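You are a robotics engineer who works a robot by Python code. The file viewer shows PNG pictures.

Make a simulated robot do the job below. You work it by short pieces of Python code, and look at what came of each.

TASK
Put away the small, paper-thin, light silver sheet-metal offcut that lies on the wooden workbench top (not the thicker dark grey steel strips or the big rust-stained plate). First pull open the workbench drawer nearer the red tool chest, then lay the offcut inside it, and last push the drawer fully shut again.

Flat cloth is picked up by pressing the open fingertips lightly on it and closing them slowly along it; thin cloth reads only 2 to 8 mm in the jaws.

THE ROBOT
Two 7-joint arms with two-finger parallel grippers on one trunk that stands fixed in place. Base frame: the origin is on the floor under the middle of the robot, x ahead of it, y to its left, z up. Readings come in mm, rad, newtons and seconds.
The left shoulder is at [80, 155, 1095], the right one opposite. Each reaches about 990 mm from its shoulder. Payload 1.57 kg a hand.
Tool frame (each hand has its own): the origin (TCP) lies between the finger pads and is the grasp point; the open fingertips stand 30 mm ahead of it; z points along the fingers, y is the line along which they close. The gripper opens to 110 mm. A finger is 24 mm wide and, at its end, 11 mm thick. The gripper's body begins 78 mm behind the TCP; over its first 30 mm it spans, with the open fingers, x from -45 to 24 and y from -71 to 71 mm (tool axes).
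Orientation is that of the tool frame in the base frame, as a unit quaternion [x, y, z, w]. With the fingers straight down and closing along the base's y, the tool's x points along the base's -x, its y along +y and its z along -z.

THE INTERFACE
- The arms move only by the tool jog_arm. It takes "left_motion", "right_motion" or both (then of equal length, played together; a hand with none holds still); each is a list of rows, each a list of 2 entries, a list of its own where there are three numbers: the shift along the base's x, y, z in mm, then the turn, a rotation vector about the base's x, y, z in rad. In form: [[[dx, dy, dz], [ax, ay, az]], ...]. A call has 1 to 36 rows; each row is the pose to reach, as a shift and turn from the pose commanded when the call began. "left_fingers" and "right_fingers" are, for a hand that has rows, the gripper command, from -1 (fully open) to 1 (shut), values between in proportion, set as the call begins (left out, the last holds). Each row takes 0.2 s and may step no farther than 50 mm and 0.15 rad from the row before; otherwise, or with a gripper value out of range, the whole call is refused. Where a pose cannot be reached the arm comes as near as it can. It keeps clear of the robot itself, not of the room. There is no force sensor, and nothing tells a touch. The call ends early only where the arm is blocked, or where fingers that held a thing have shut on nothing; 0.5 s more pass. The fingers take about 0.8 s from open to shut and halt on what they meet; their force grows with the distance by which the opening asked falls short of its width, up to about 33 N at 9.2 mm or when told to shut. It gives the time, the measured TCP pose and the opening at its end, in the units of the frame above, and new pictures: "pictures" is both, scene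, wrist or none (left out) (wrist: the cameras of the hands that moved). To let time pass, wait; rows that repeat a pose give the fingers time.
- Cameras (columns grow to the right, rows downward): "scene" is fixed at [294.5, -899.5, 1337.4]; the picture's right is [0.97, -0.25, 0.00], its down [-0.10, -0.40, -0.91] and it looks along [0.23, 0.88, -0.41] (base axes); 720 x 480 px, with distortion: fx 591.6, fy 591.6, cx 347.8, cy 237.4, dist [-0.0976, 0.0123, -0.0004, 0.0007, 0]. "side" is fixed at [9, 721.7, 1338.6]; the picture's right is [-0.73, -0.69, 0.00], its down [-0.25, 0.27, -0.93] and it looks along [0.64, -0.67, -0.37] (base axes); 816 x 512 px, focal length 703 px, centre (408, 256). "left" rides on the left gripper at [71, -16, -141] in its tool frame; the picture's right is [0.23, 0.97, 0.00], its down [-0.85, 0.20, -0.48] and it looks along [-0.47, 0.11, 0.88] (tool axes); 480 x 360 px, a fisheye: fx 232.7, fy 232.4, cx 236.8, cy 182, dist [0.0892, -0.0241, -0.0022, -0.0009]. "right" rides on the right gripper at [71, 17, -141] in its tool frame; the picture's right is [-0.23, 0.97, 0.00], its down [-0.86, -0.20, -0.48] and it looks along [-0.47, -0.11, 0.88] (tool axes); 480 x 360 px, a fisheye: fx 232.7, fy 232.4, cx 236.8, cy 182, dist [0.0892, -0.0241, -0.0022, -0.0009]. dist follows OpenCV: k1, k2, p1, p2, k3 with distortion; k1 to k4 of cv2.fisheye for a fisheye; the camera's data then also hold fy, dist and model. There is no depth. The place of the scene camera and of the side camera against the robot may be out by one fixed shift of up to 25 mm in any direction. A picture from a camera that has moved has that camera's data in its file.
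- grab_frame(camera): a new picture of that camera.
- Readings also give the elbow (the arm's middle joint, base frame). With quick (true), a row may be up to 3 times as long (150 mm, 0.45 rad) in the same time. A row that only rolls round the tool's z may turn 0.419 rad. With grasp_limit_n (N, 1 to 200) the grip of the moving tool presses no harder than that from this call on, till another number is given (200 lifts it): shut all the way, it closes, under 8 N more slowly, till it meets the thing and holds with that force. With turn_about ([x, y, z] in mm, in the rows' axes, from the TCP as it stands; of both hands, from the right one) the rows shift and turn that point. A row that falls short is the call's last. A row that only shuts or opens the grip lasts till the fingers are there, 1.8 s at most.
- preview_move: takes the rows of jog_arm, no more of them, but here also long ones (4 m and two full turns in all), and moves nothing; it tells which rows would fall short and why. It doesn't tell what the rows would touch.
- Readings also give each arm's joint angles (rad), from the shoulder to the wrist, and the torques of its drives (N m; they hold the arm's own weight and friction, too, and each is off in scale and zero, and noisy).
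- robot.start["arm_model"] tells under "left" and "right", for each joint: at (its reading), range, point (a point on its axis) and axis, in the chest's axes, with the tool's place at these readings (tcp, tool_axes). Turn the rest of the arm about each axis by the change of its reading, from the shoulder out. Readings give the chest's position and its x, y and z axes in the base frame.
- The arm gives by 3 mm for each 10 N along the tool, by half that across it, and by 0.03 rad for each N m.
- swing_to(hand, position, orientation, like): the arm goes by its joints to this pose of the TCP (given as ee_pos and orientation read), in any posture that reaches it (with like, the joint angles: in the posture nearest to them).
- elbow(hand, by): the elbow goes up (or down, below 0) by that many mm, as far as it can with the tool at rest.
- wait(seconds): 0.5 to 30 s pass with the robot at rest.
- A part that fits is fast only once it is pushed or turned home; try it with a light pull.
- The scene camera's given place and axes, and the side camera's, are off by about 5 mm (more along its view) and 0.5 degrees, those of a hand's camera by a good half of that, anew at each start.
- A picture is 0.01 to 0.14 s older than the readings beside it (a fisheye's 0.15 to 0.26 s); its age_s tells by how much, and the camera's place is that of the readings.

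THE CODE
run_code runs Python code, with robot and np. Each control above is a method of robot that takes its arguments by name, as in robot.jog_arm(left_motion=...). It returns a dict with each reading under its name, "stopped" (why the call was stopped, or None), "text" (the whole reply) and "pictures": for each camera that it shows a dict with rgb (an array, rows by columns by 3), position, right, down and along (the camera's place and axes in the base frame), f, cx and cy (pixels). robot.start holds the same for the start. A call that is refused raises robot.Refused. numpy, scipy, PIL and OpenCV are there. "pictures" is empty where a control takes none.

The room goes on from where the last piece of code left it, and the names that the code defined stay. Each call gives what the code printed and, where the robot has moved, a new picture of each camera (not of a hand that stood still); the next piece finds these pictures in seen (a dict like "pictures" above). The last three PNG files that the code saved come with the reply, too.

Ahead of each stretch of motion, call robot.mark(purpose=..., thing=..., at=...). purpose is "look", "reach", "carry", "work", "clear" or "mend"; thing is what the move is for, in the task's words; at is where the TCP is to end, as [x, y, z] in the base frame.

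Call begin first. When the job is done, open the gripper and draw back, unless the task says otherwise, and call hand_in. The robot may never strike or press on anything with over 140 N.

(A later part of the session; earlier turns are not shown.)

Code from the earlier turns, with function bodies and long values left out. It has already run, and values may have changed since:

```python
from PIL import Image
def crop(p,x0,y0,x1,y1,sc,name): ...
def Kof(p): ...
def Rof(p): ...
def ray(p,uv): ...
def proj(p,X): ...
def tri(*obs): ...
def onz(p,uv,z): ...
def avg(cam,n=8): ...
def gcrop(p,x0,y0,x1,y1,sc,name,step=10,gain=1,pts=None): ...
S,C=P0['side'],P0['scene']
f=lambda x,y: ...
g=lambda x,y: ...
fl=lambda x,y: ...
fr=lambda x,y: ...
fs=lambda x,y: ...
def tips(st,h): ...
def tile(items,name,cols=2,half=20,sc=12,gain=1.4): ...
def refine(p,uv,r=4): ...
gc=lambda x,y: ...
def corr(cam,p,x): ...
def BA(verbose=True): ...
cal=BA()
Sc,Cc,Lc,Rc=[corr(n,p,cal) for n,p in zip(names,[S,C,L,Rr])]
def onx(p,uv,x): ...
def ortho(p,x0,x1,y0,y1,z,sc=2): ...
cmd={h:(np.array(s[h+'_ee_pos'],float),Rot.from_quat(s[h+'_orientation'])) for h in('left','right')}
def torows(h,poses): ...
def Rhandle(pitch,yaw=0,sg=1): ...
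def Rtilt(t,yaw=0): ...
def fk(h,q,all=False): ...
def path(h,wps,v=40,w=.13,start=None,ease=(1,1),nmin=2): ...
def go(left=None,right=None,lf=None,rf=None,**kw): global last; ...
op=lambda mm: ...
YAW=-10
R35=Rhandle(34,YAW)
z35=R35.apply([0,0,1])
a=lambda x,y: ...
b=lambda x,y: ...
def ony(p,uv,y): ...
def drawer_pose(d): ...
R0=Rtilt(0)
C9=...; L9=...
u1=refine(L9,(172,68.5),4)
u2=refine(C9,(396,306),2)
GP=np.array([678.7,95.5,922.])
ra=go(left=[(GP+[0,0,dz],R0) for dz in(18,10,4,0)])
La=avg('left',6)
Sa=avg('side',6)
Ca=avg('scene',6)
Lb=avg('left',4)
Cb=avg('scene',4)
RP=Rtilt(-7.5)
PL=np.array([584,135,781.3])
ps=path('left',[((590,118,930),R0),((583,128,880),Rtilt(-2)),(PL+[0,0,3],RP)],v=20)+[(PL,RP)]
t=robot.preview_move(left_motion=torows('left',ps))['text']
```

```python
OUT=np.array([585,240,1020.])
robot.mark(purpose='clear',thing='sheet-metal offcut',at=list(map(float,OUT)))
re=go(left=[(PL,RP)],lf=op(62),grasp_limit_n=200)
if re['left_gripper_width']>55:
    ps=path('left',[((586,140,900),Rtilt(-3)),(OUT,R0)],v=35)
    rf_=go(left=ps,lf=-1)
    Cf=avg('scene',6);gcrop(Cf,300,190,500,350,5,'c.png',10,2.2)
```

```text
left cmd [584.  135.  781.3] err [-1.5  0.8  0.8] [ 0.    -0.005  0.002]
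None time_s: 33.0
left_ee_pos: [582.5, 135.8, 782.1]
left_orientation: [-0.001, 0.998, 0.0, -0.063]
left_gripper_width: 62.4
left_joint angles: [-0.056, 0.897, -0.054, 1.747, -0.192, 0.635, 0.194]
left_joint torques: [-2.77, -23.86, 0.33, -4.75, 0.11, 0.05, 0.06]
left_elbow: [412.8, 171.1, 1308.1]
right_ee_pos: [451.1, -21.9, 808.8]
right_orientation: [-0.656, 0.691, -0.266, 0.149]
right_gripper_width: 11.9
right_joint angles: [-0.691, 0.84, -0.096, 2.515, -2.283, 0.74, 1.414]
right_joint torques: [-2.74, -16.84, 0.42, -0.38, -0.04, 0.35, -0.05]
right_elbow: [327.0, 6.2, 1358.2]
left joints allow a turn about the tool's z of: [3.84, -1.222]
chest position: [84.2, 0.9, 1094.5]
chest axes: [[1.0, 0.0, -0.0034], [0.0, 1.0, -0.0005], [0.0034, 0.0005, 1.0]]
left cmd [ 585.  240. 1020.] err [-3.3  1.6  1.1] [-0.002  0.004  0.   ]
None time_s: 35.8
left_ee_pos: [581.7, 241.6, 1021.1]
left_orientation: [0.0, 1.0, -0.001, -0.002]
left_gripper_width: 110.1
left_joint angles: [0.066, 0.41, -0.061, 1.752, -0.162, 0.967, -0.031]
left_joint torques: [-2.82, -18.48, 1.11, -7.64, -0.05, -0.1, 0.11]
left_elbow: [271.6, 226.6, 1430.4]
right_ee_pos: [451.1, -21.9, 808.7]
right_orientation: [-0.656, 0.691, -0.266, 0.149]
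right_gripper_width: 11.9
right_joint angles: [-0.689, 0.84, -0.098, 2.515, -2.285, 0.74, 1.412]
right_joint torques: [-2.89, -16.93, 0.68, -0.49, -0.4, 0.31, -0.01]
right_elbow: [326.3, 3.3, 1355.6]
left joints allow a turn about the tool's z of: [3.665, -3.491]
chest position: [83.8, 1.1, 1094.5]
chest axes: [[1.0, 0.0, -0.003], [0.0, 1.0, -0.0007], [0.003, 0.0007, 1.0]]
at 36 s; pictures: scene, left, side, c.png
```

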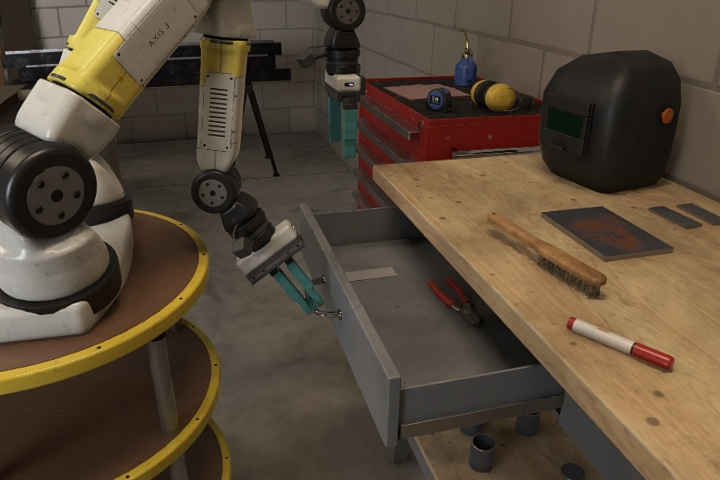

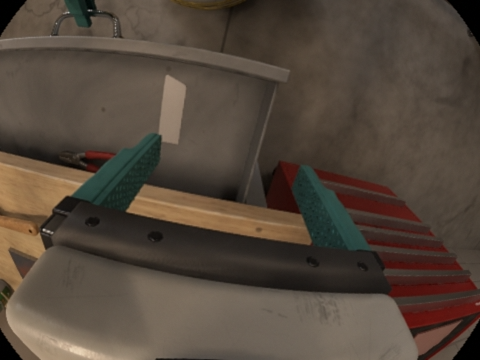

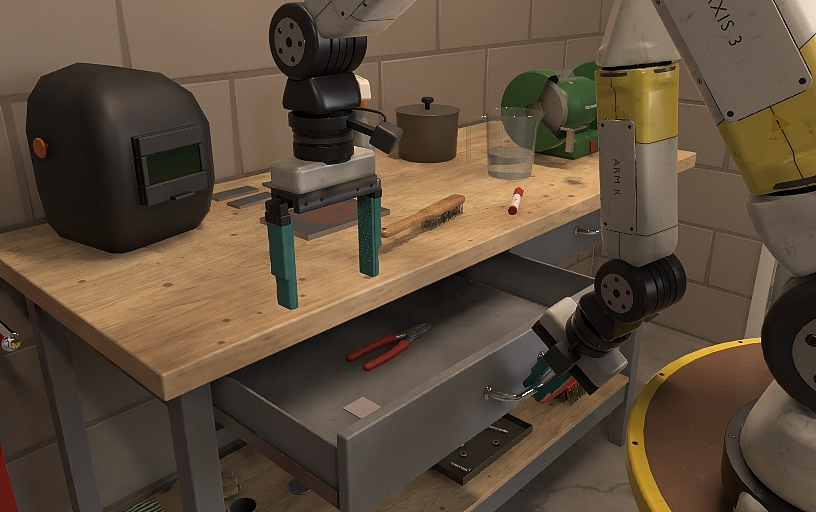

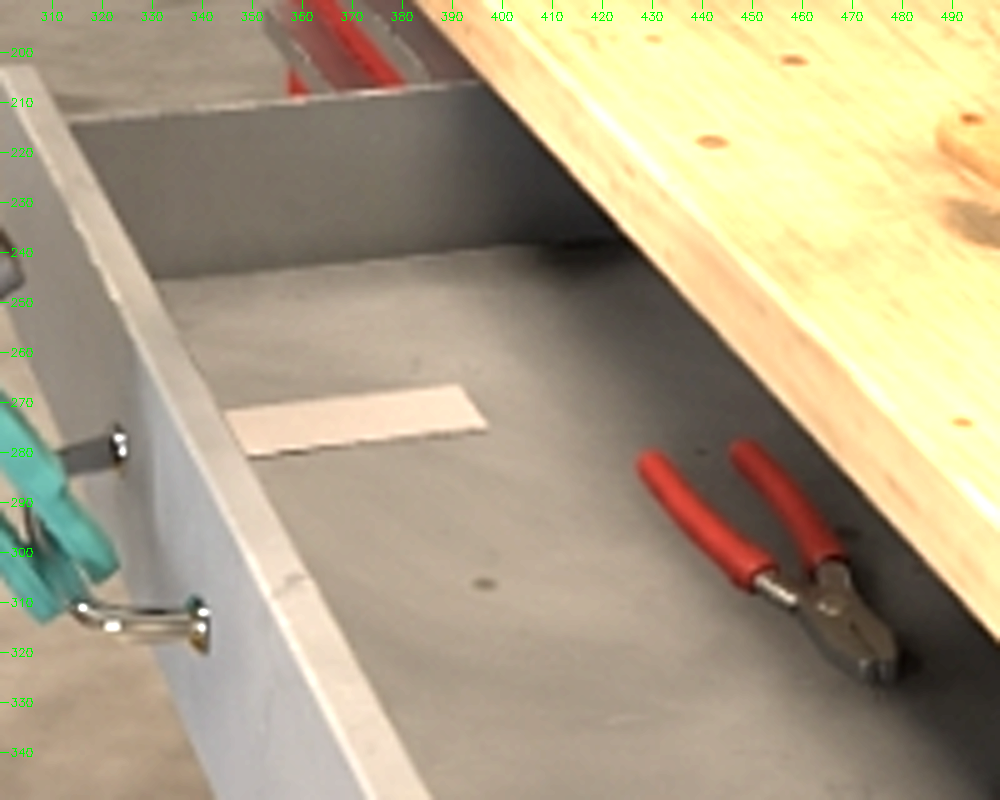

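```python
def shut_pose(d):
    p,R=drawer_pose(d);return (p+[0,0,1.5*(1-np.clip((d-30)/190,0,1))],R)
ps=[shut_pose(d) for d in(251,243,230,213,193,172,151,130,109,88,68,50,35,23,14,7,2,-1)]
t=robot.preview_move(right_motion=torows('right',ps))['text'];print(t)
if 'every row' in t:
    robot.mark(purpose='work',thing='workbench drawer nearer the red tool chest (push shut)',at=list(map(float,ps[-1][0])))
    rg=go(right=ps)
    Sg=avg('side',8);Cg=avg('scene',8)
    def cmp(A,B,box,sc,name,gain=2):
        gcrop(A,*box,sc,'/tmp/1.bmp',10,gain);gcrop(B,*box,sc,'/tmp/2.bmp',10,gain)
        Image.fromarray(np.hstack([np.array(Image.open('/tmp/%d.bmp'%i)) for i in(1,2)])).save(name)
    cmp(S,Sg,(200,370,250,440),12,'a.png');cmp(S,Sg,(345,315,385,350),15,'b.png');cmp(C,Cg,(535,370,585,425),12,'c.png',2.5)
```

```text
every row is in reach
right cmd [706.5 -19.6 803.6] err [-1.  -0.3 -0. ] [0.002 0.    0.001]
None time_s: 39.6
left_ee_pos: [581.5, 241.3, 1021.2]
left_orientation: [0.001, 1.0, -0.001, -0.002]
left_gripper_width: 110.1
left_joint angles: [0.066, 0.408, -0.061, 1.754, -0.162, 0.967, -0.031]
left_joint torques: [-2.38, -18.29, 0.78, -7.71, 0.09, 0.01, 0.11]
left_elbow: [268.2, 223.4, 1431.7]
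right_ee_pos: [705.5, -19.9, 803.6]
right_orientation: [-0.593, 0.651, -0.384, 0.277]
right_gripper_width: 11.6
right_joint angles: [-0.527, 1.079, -0.227, 1.939, -2.456, 0.798, 1.358]
right_joint torques: [-4.13, -23.93, -1.3, -3.67, -0.2, 1.39, -0.25]
right_elbow: [400.8, -7.4, 1273.3]
right joints allow a turn about the tool's z of: [2.967, -5.236]
chest position: [84.3, 1.2, 1094.5]
chest axes: [[1.0, 0.0, -0.0034], [0.0, 1.0, -0.0008], [0.0034, 0.0008, 1.0]]
at 40 s; pictures: scene, right, side, a.png, b.png, c.png
```

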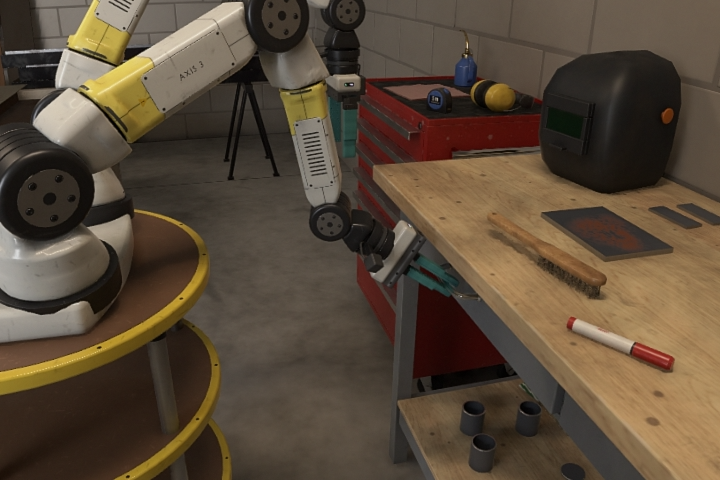

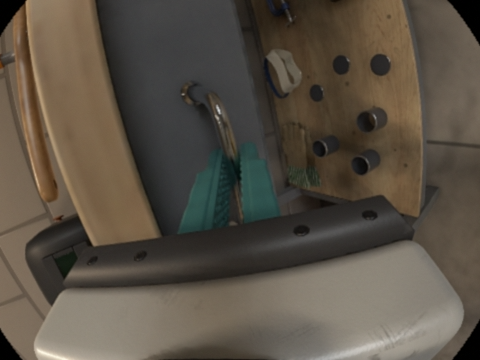

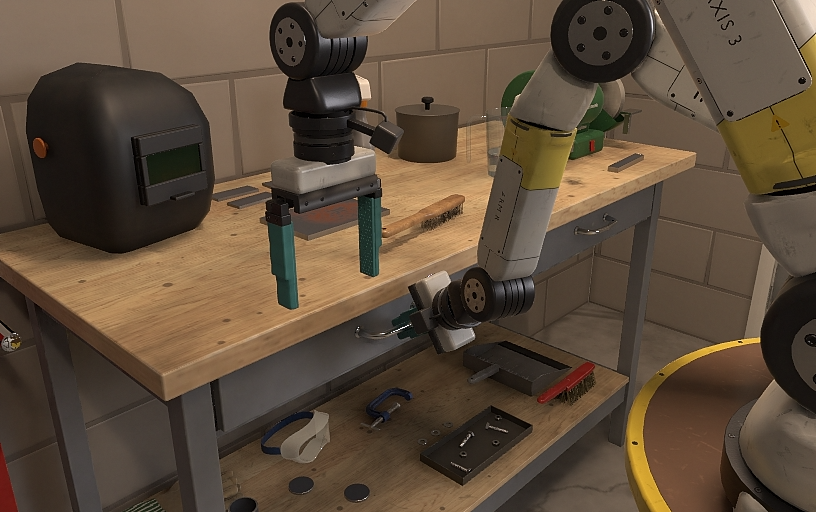

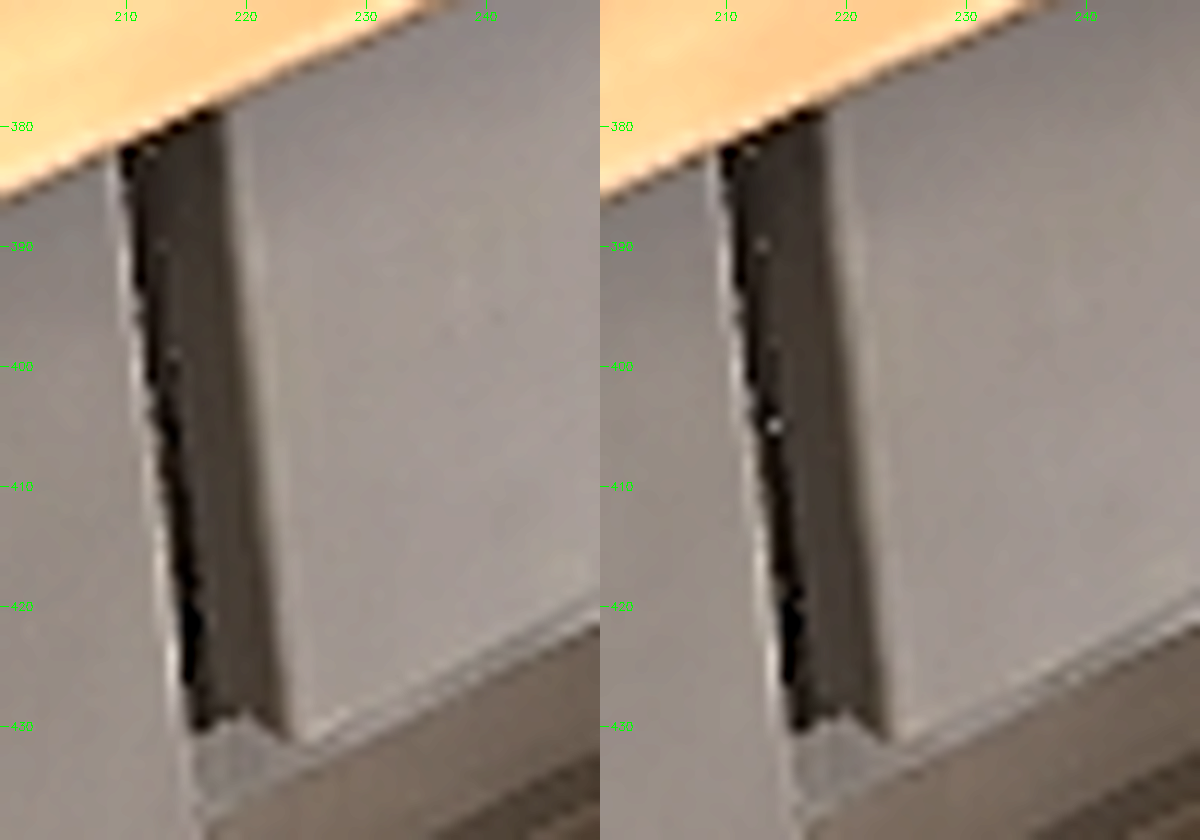

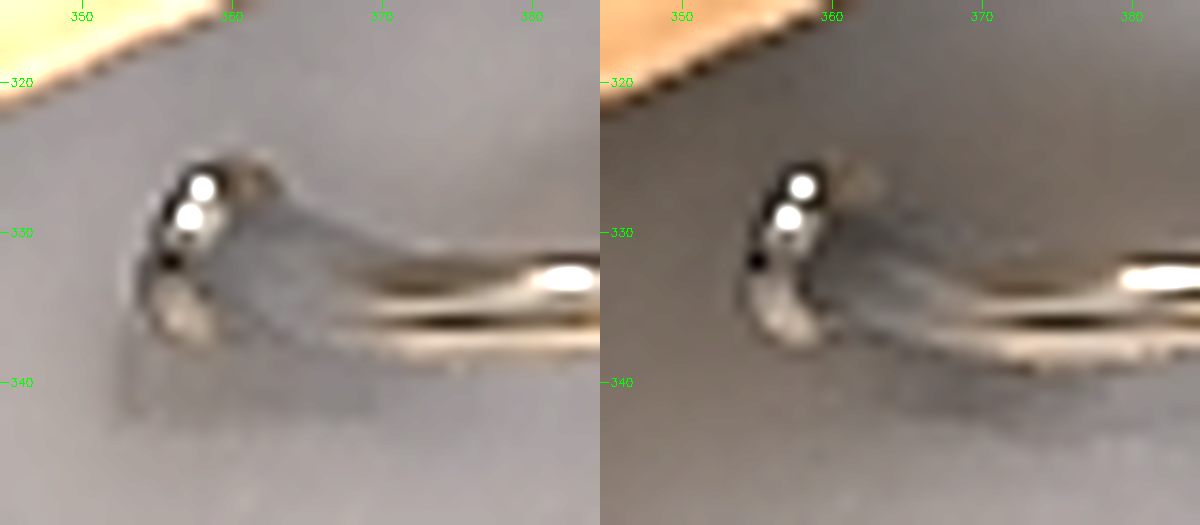

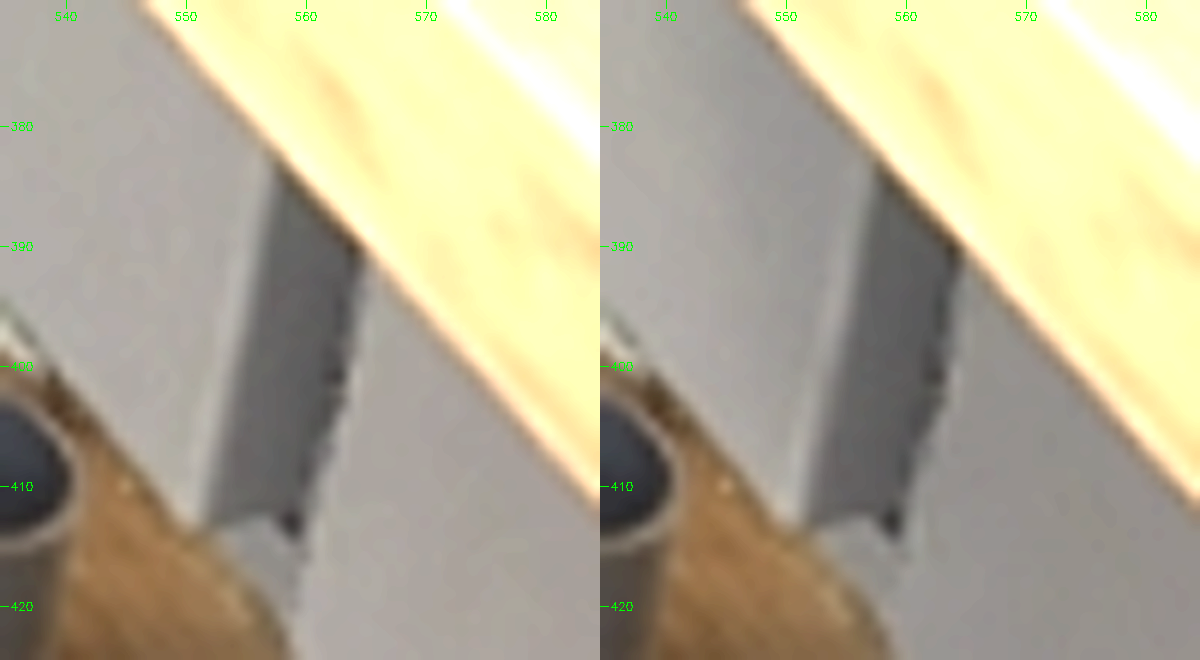

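```python
END=np.array([575,-35,905.]);RE=Rhandle(45,YAW)
robot.mark(purpose='clear',thing='workbench drawer handle',at=list(map(float,END)))
p0,R_=cmd['right']
ps=path('right',[(p0-55*z35,R35),(END,RE)],v=24)
t=robot.preview_move(right_motion=torows('right',ps))['text'];print(t)
k=next(i for i,(p,R) in enumerate(ps) if p[0]<640)+1
rh=go(right=[(p0,R_)],rf=op(32))
if rh['right_gripper_width']>28 and 'every row' in t:
    go(right=ps[:k]);ri=go(right=ps[k:],rf=-1)
Sg=avg('side',8);Cg=avg('scene',8)
cmp(S,Sg,(345,290,435,345),7,'b.png');cmp(C,Cg,(535,370,585,425),12,'c.png',2.5)
```

```text
every row is in reach
right cmd [706.5 -19.6 803.6] err [-0.3 -0.8  0.5] [0.002 0.    0.001]
None time_s: 40.4
left_ee_pos: [581.8, 241.5, 1020.9]
left_orientation: [0.0, 1.0, -0.001, -0.002]
left_gripper_width: 110.1
left_joint angles: [0.066, 0.41, -0.061, 1.754, -0.162, 0.967, -0.031]
left_joint torques: [-3.03, -19.31, 1.17, -7.61, 0.03, -0.08, 0.13]
left_elbow: [268.2, 223.4, 1431.7]
right_ee_pos: [706.2, -20.4, 804.1]
right_orientation: [-0.593, 0.651, -0.384, 0.277]
right_gripper_width: 31.7
right_joint angles: [-0.525, 1.079, -0.229, 1.937, -2.456, 0.796, 1.356]
right_joint torques: [-3.47, -23.64, -1.76, -2.97, -0.08, 1.05, -0.09]
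right_elbow: [396.9, -6.6, 1272.7]
right joints allow a turn about the tool's z of: [2.967, -5.236]
chest position: [84.4, 1.2, 1094.5]
chest axes: [[1.0, 0.0, -0.0036], [0.0, 1.0, -0.0008], [0.0036, 0.0008, 1.0]]
right cmd [634.9 -11.9 854.1] err [-1.9 -1.3 -0.6] [-0.003 -0.002  0.003]
None time_s: 41.9
left_ee_pos: [581.8, 241.5, 1021.0]
left_orientation: [0.0, 1.0, -0.001, -0.003]
left_gripper_width: 110.1
left_joint angles: [0.066, 0.41, -0.061, 1.752, -0.162, 0.967, -0.031]
left_joint torques: [-2.44, -18.83, 0.53, -7.75, 0.07, -0.07, 0.1]
left_elbow: [271.9, 225.5, 1431.5]
right_ee_pos: [633.0, -13.2, 853.5]
right_orientation: [-0.605, 0.657, -0.369, 0.258]
right_gripper_width: 31.7
right_joint angles: [-0.621, 0.894, -0.218, 2.176, -2.379, 0.801, 1.33]
right_joint torques: [-3.82, -20.12, -1.11, -2.6, -0.05, 1.03, -0.09]
right_elbow: [353.2, -5.6, 1339.6]
right joints allow a turn about the tool's z of: [3.142, -1.571]
chest position: [84.2, 1.2, 1094.5]
chest axes: [[1.0, 0.0, -0.0033], [0.0, 1.0, -0.0008], [0.0033, 0.0008, 1.0]]
right cmd [575. -35. 905.] err [-1.5 -2.  -0.3] [-0.001  0.005  0.002]
None time_s: 43.3
left_ee_pos: [581.8, 241.3, 1021.0]
left_orientation: [0.0, 1.0, -0.001, -0.003]
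left_gripper_width: 110.1
left_joint angles: [0.066, 0.412, -0.061, 1.752, -0.162, 0.967, -0.031]
left_joint torques: [-2.74, -18.73, 0.52, -7.26, 0.08, -0.13, 0.16]
left_elbow: [271.9, 225.5, 1431.5]
right_ee_pos: [573.5, -37.0, 904.7]
right_orientation: [-0.629, 0.674, -0.325, 0.211]
right_gripper_width: 109.8
right_joint angles: [-0.682, 0.653, -0.267, 2.349, -2.262, 0.627, 1.168]
right_joint torques: [-2.48, -16.9, -0.97, -3.37, -0.05, 0.89, -0.09]
right_elbow: [292.8, -40.8, 1406.2]
right joints allow a turn about the tool's z of: [2.094, -4.887]
chest position: [83.9, 1.1, 1094.5]
chest axes: [[1.0, 0.0, -0.0031], [0.0, 1.0, -0.0007], [0.0031, 0.0007, 1.0]]
at 43 s; pictures: scene, right, side, b.png, c.png
```

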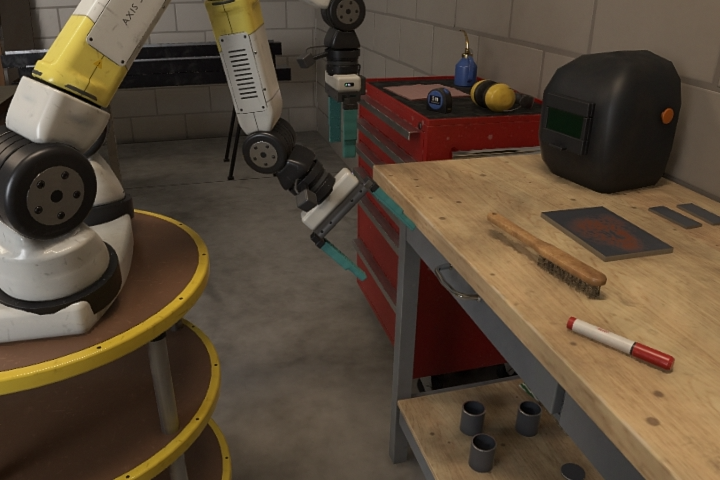

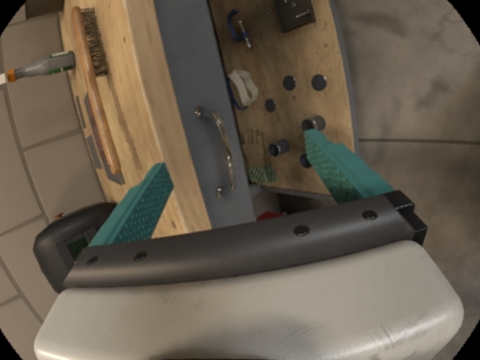

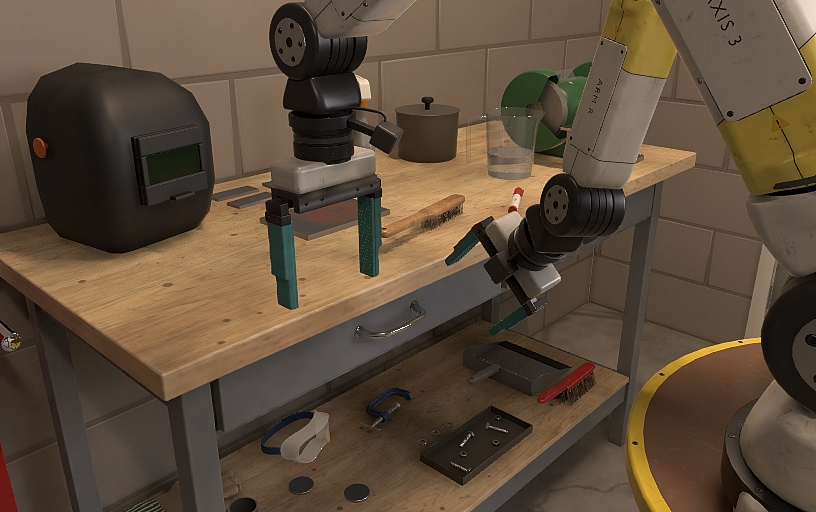

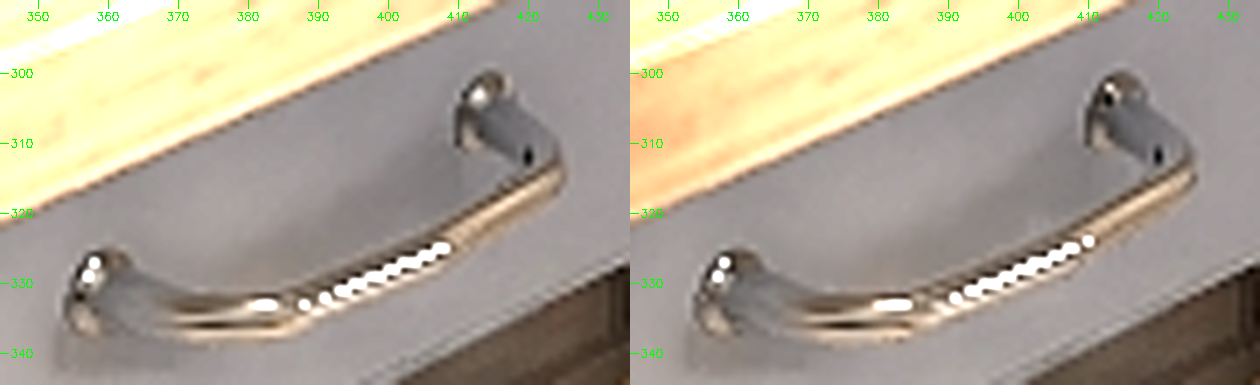

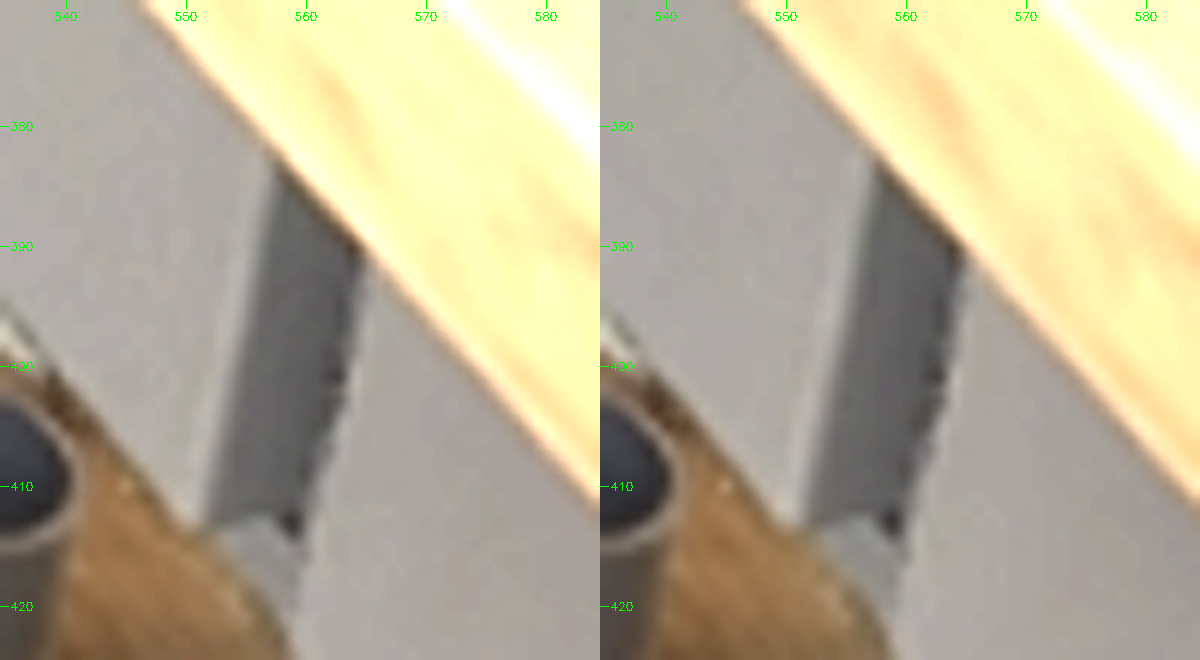

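Request:
hand_in()

```text
Handed in.
```

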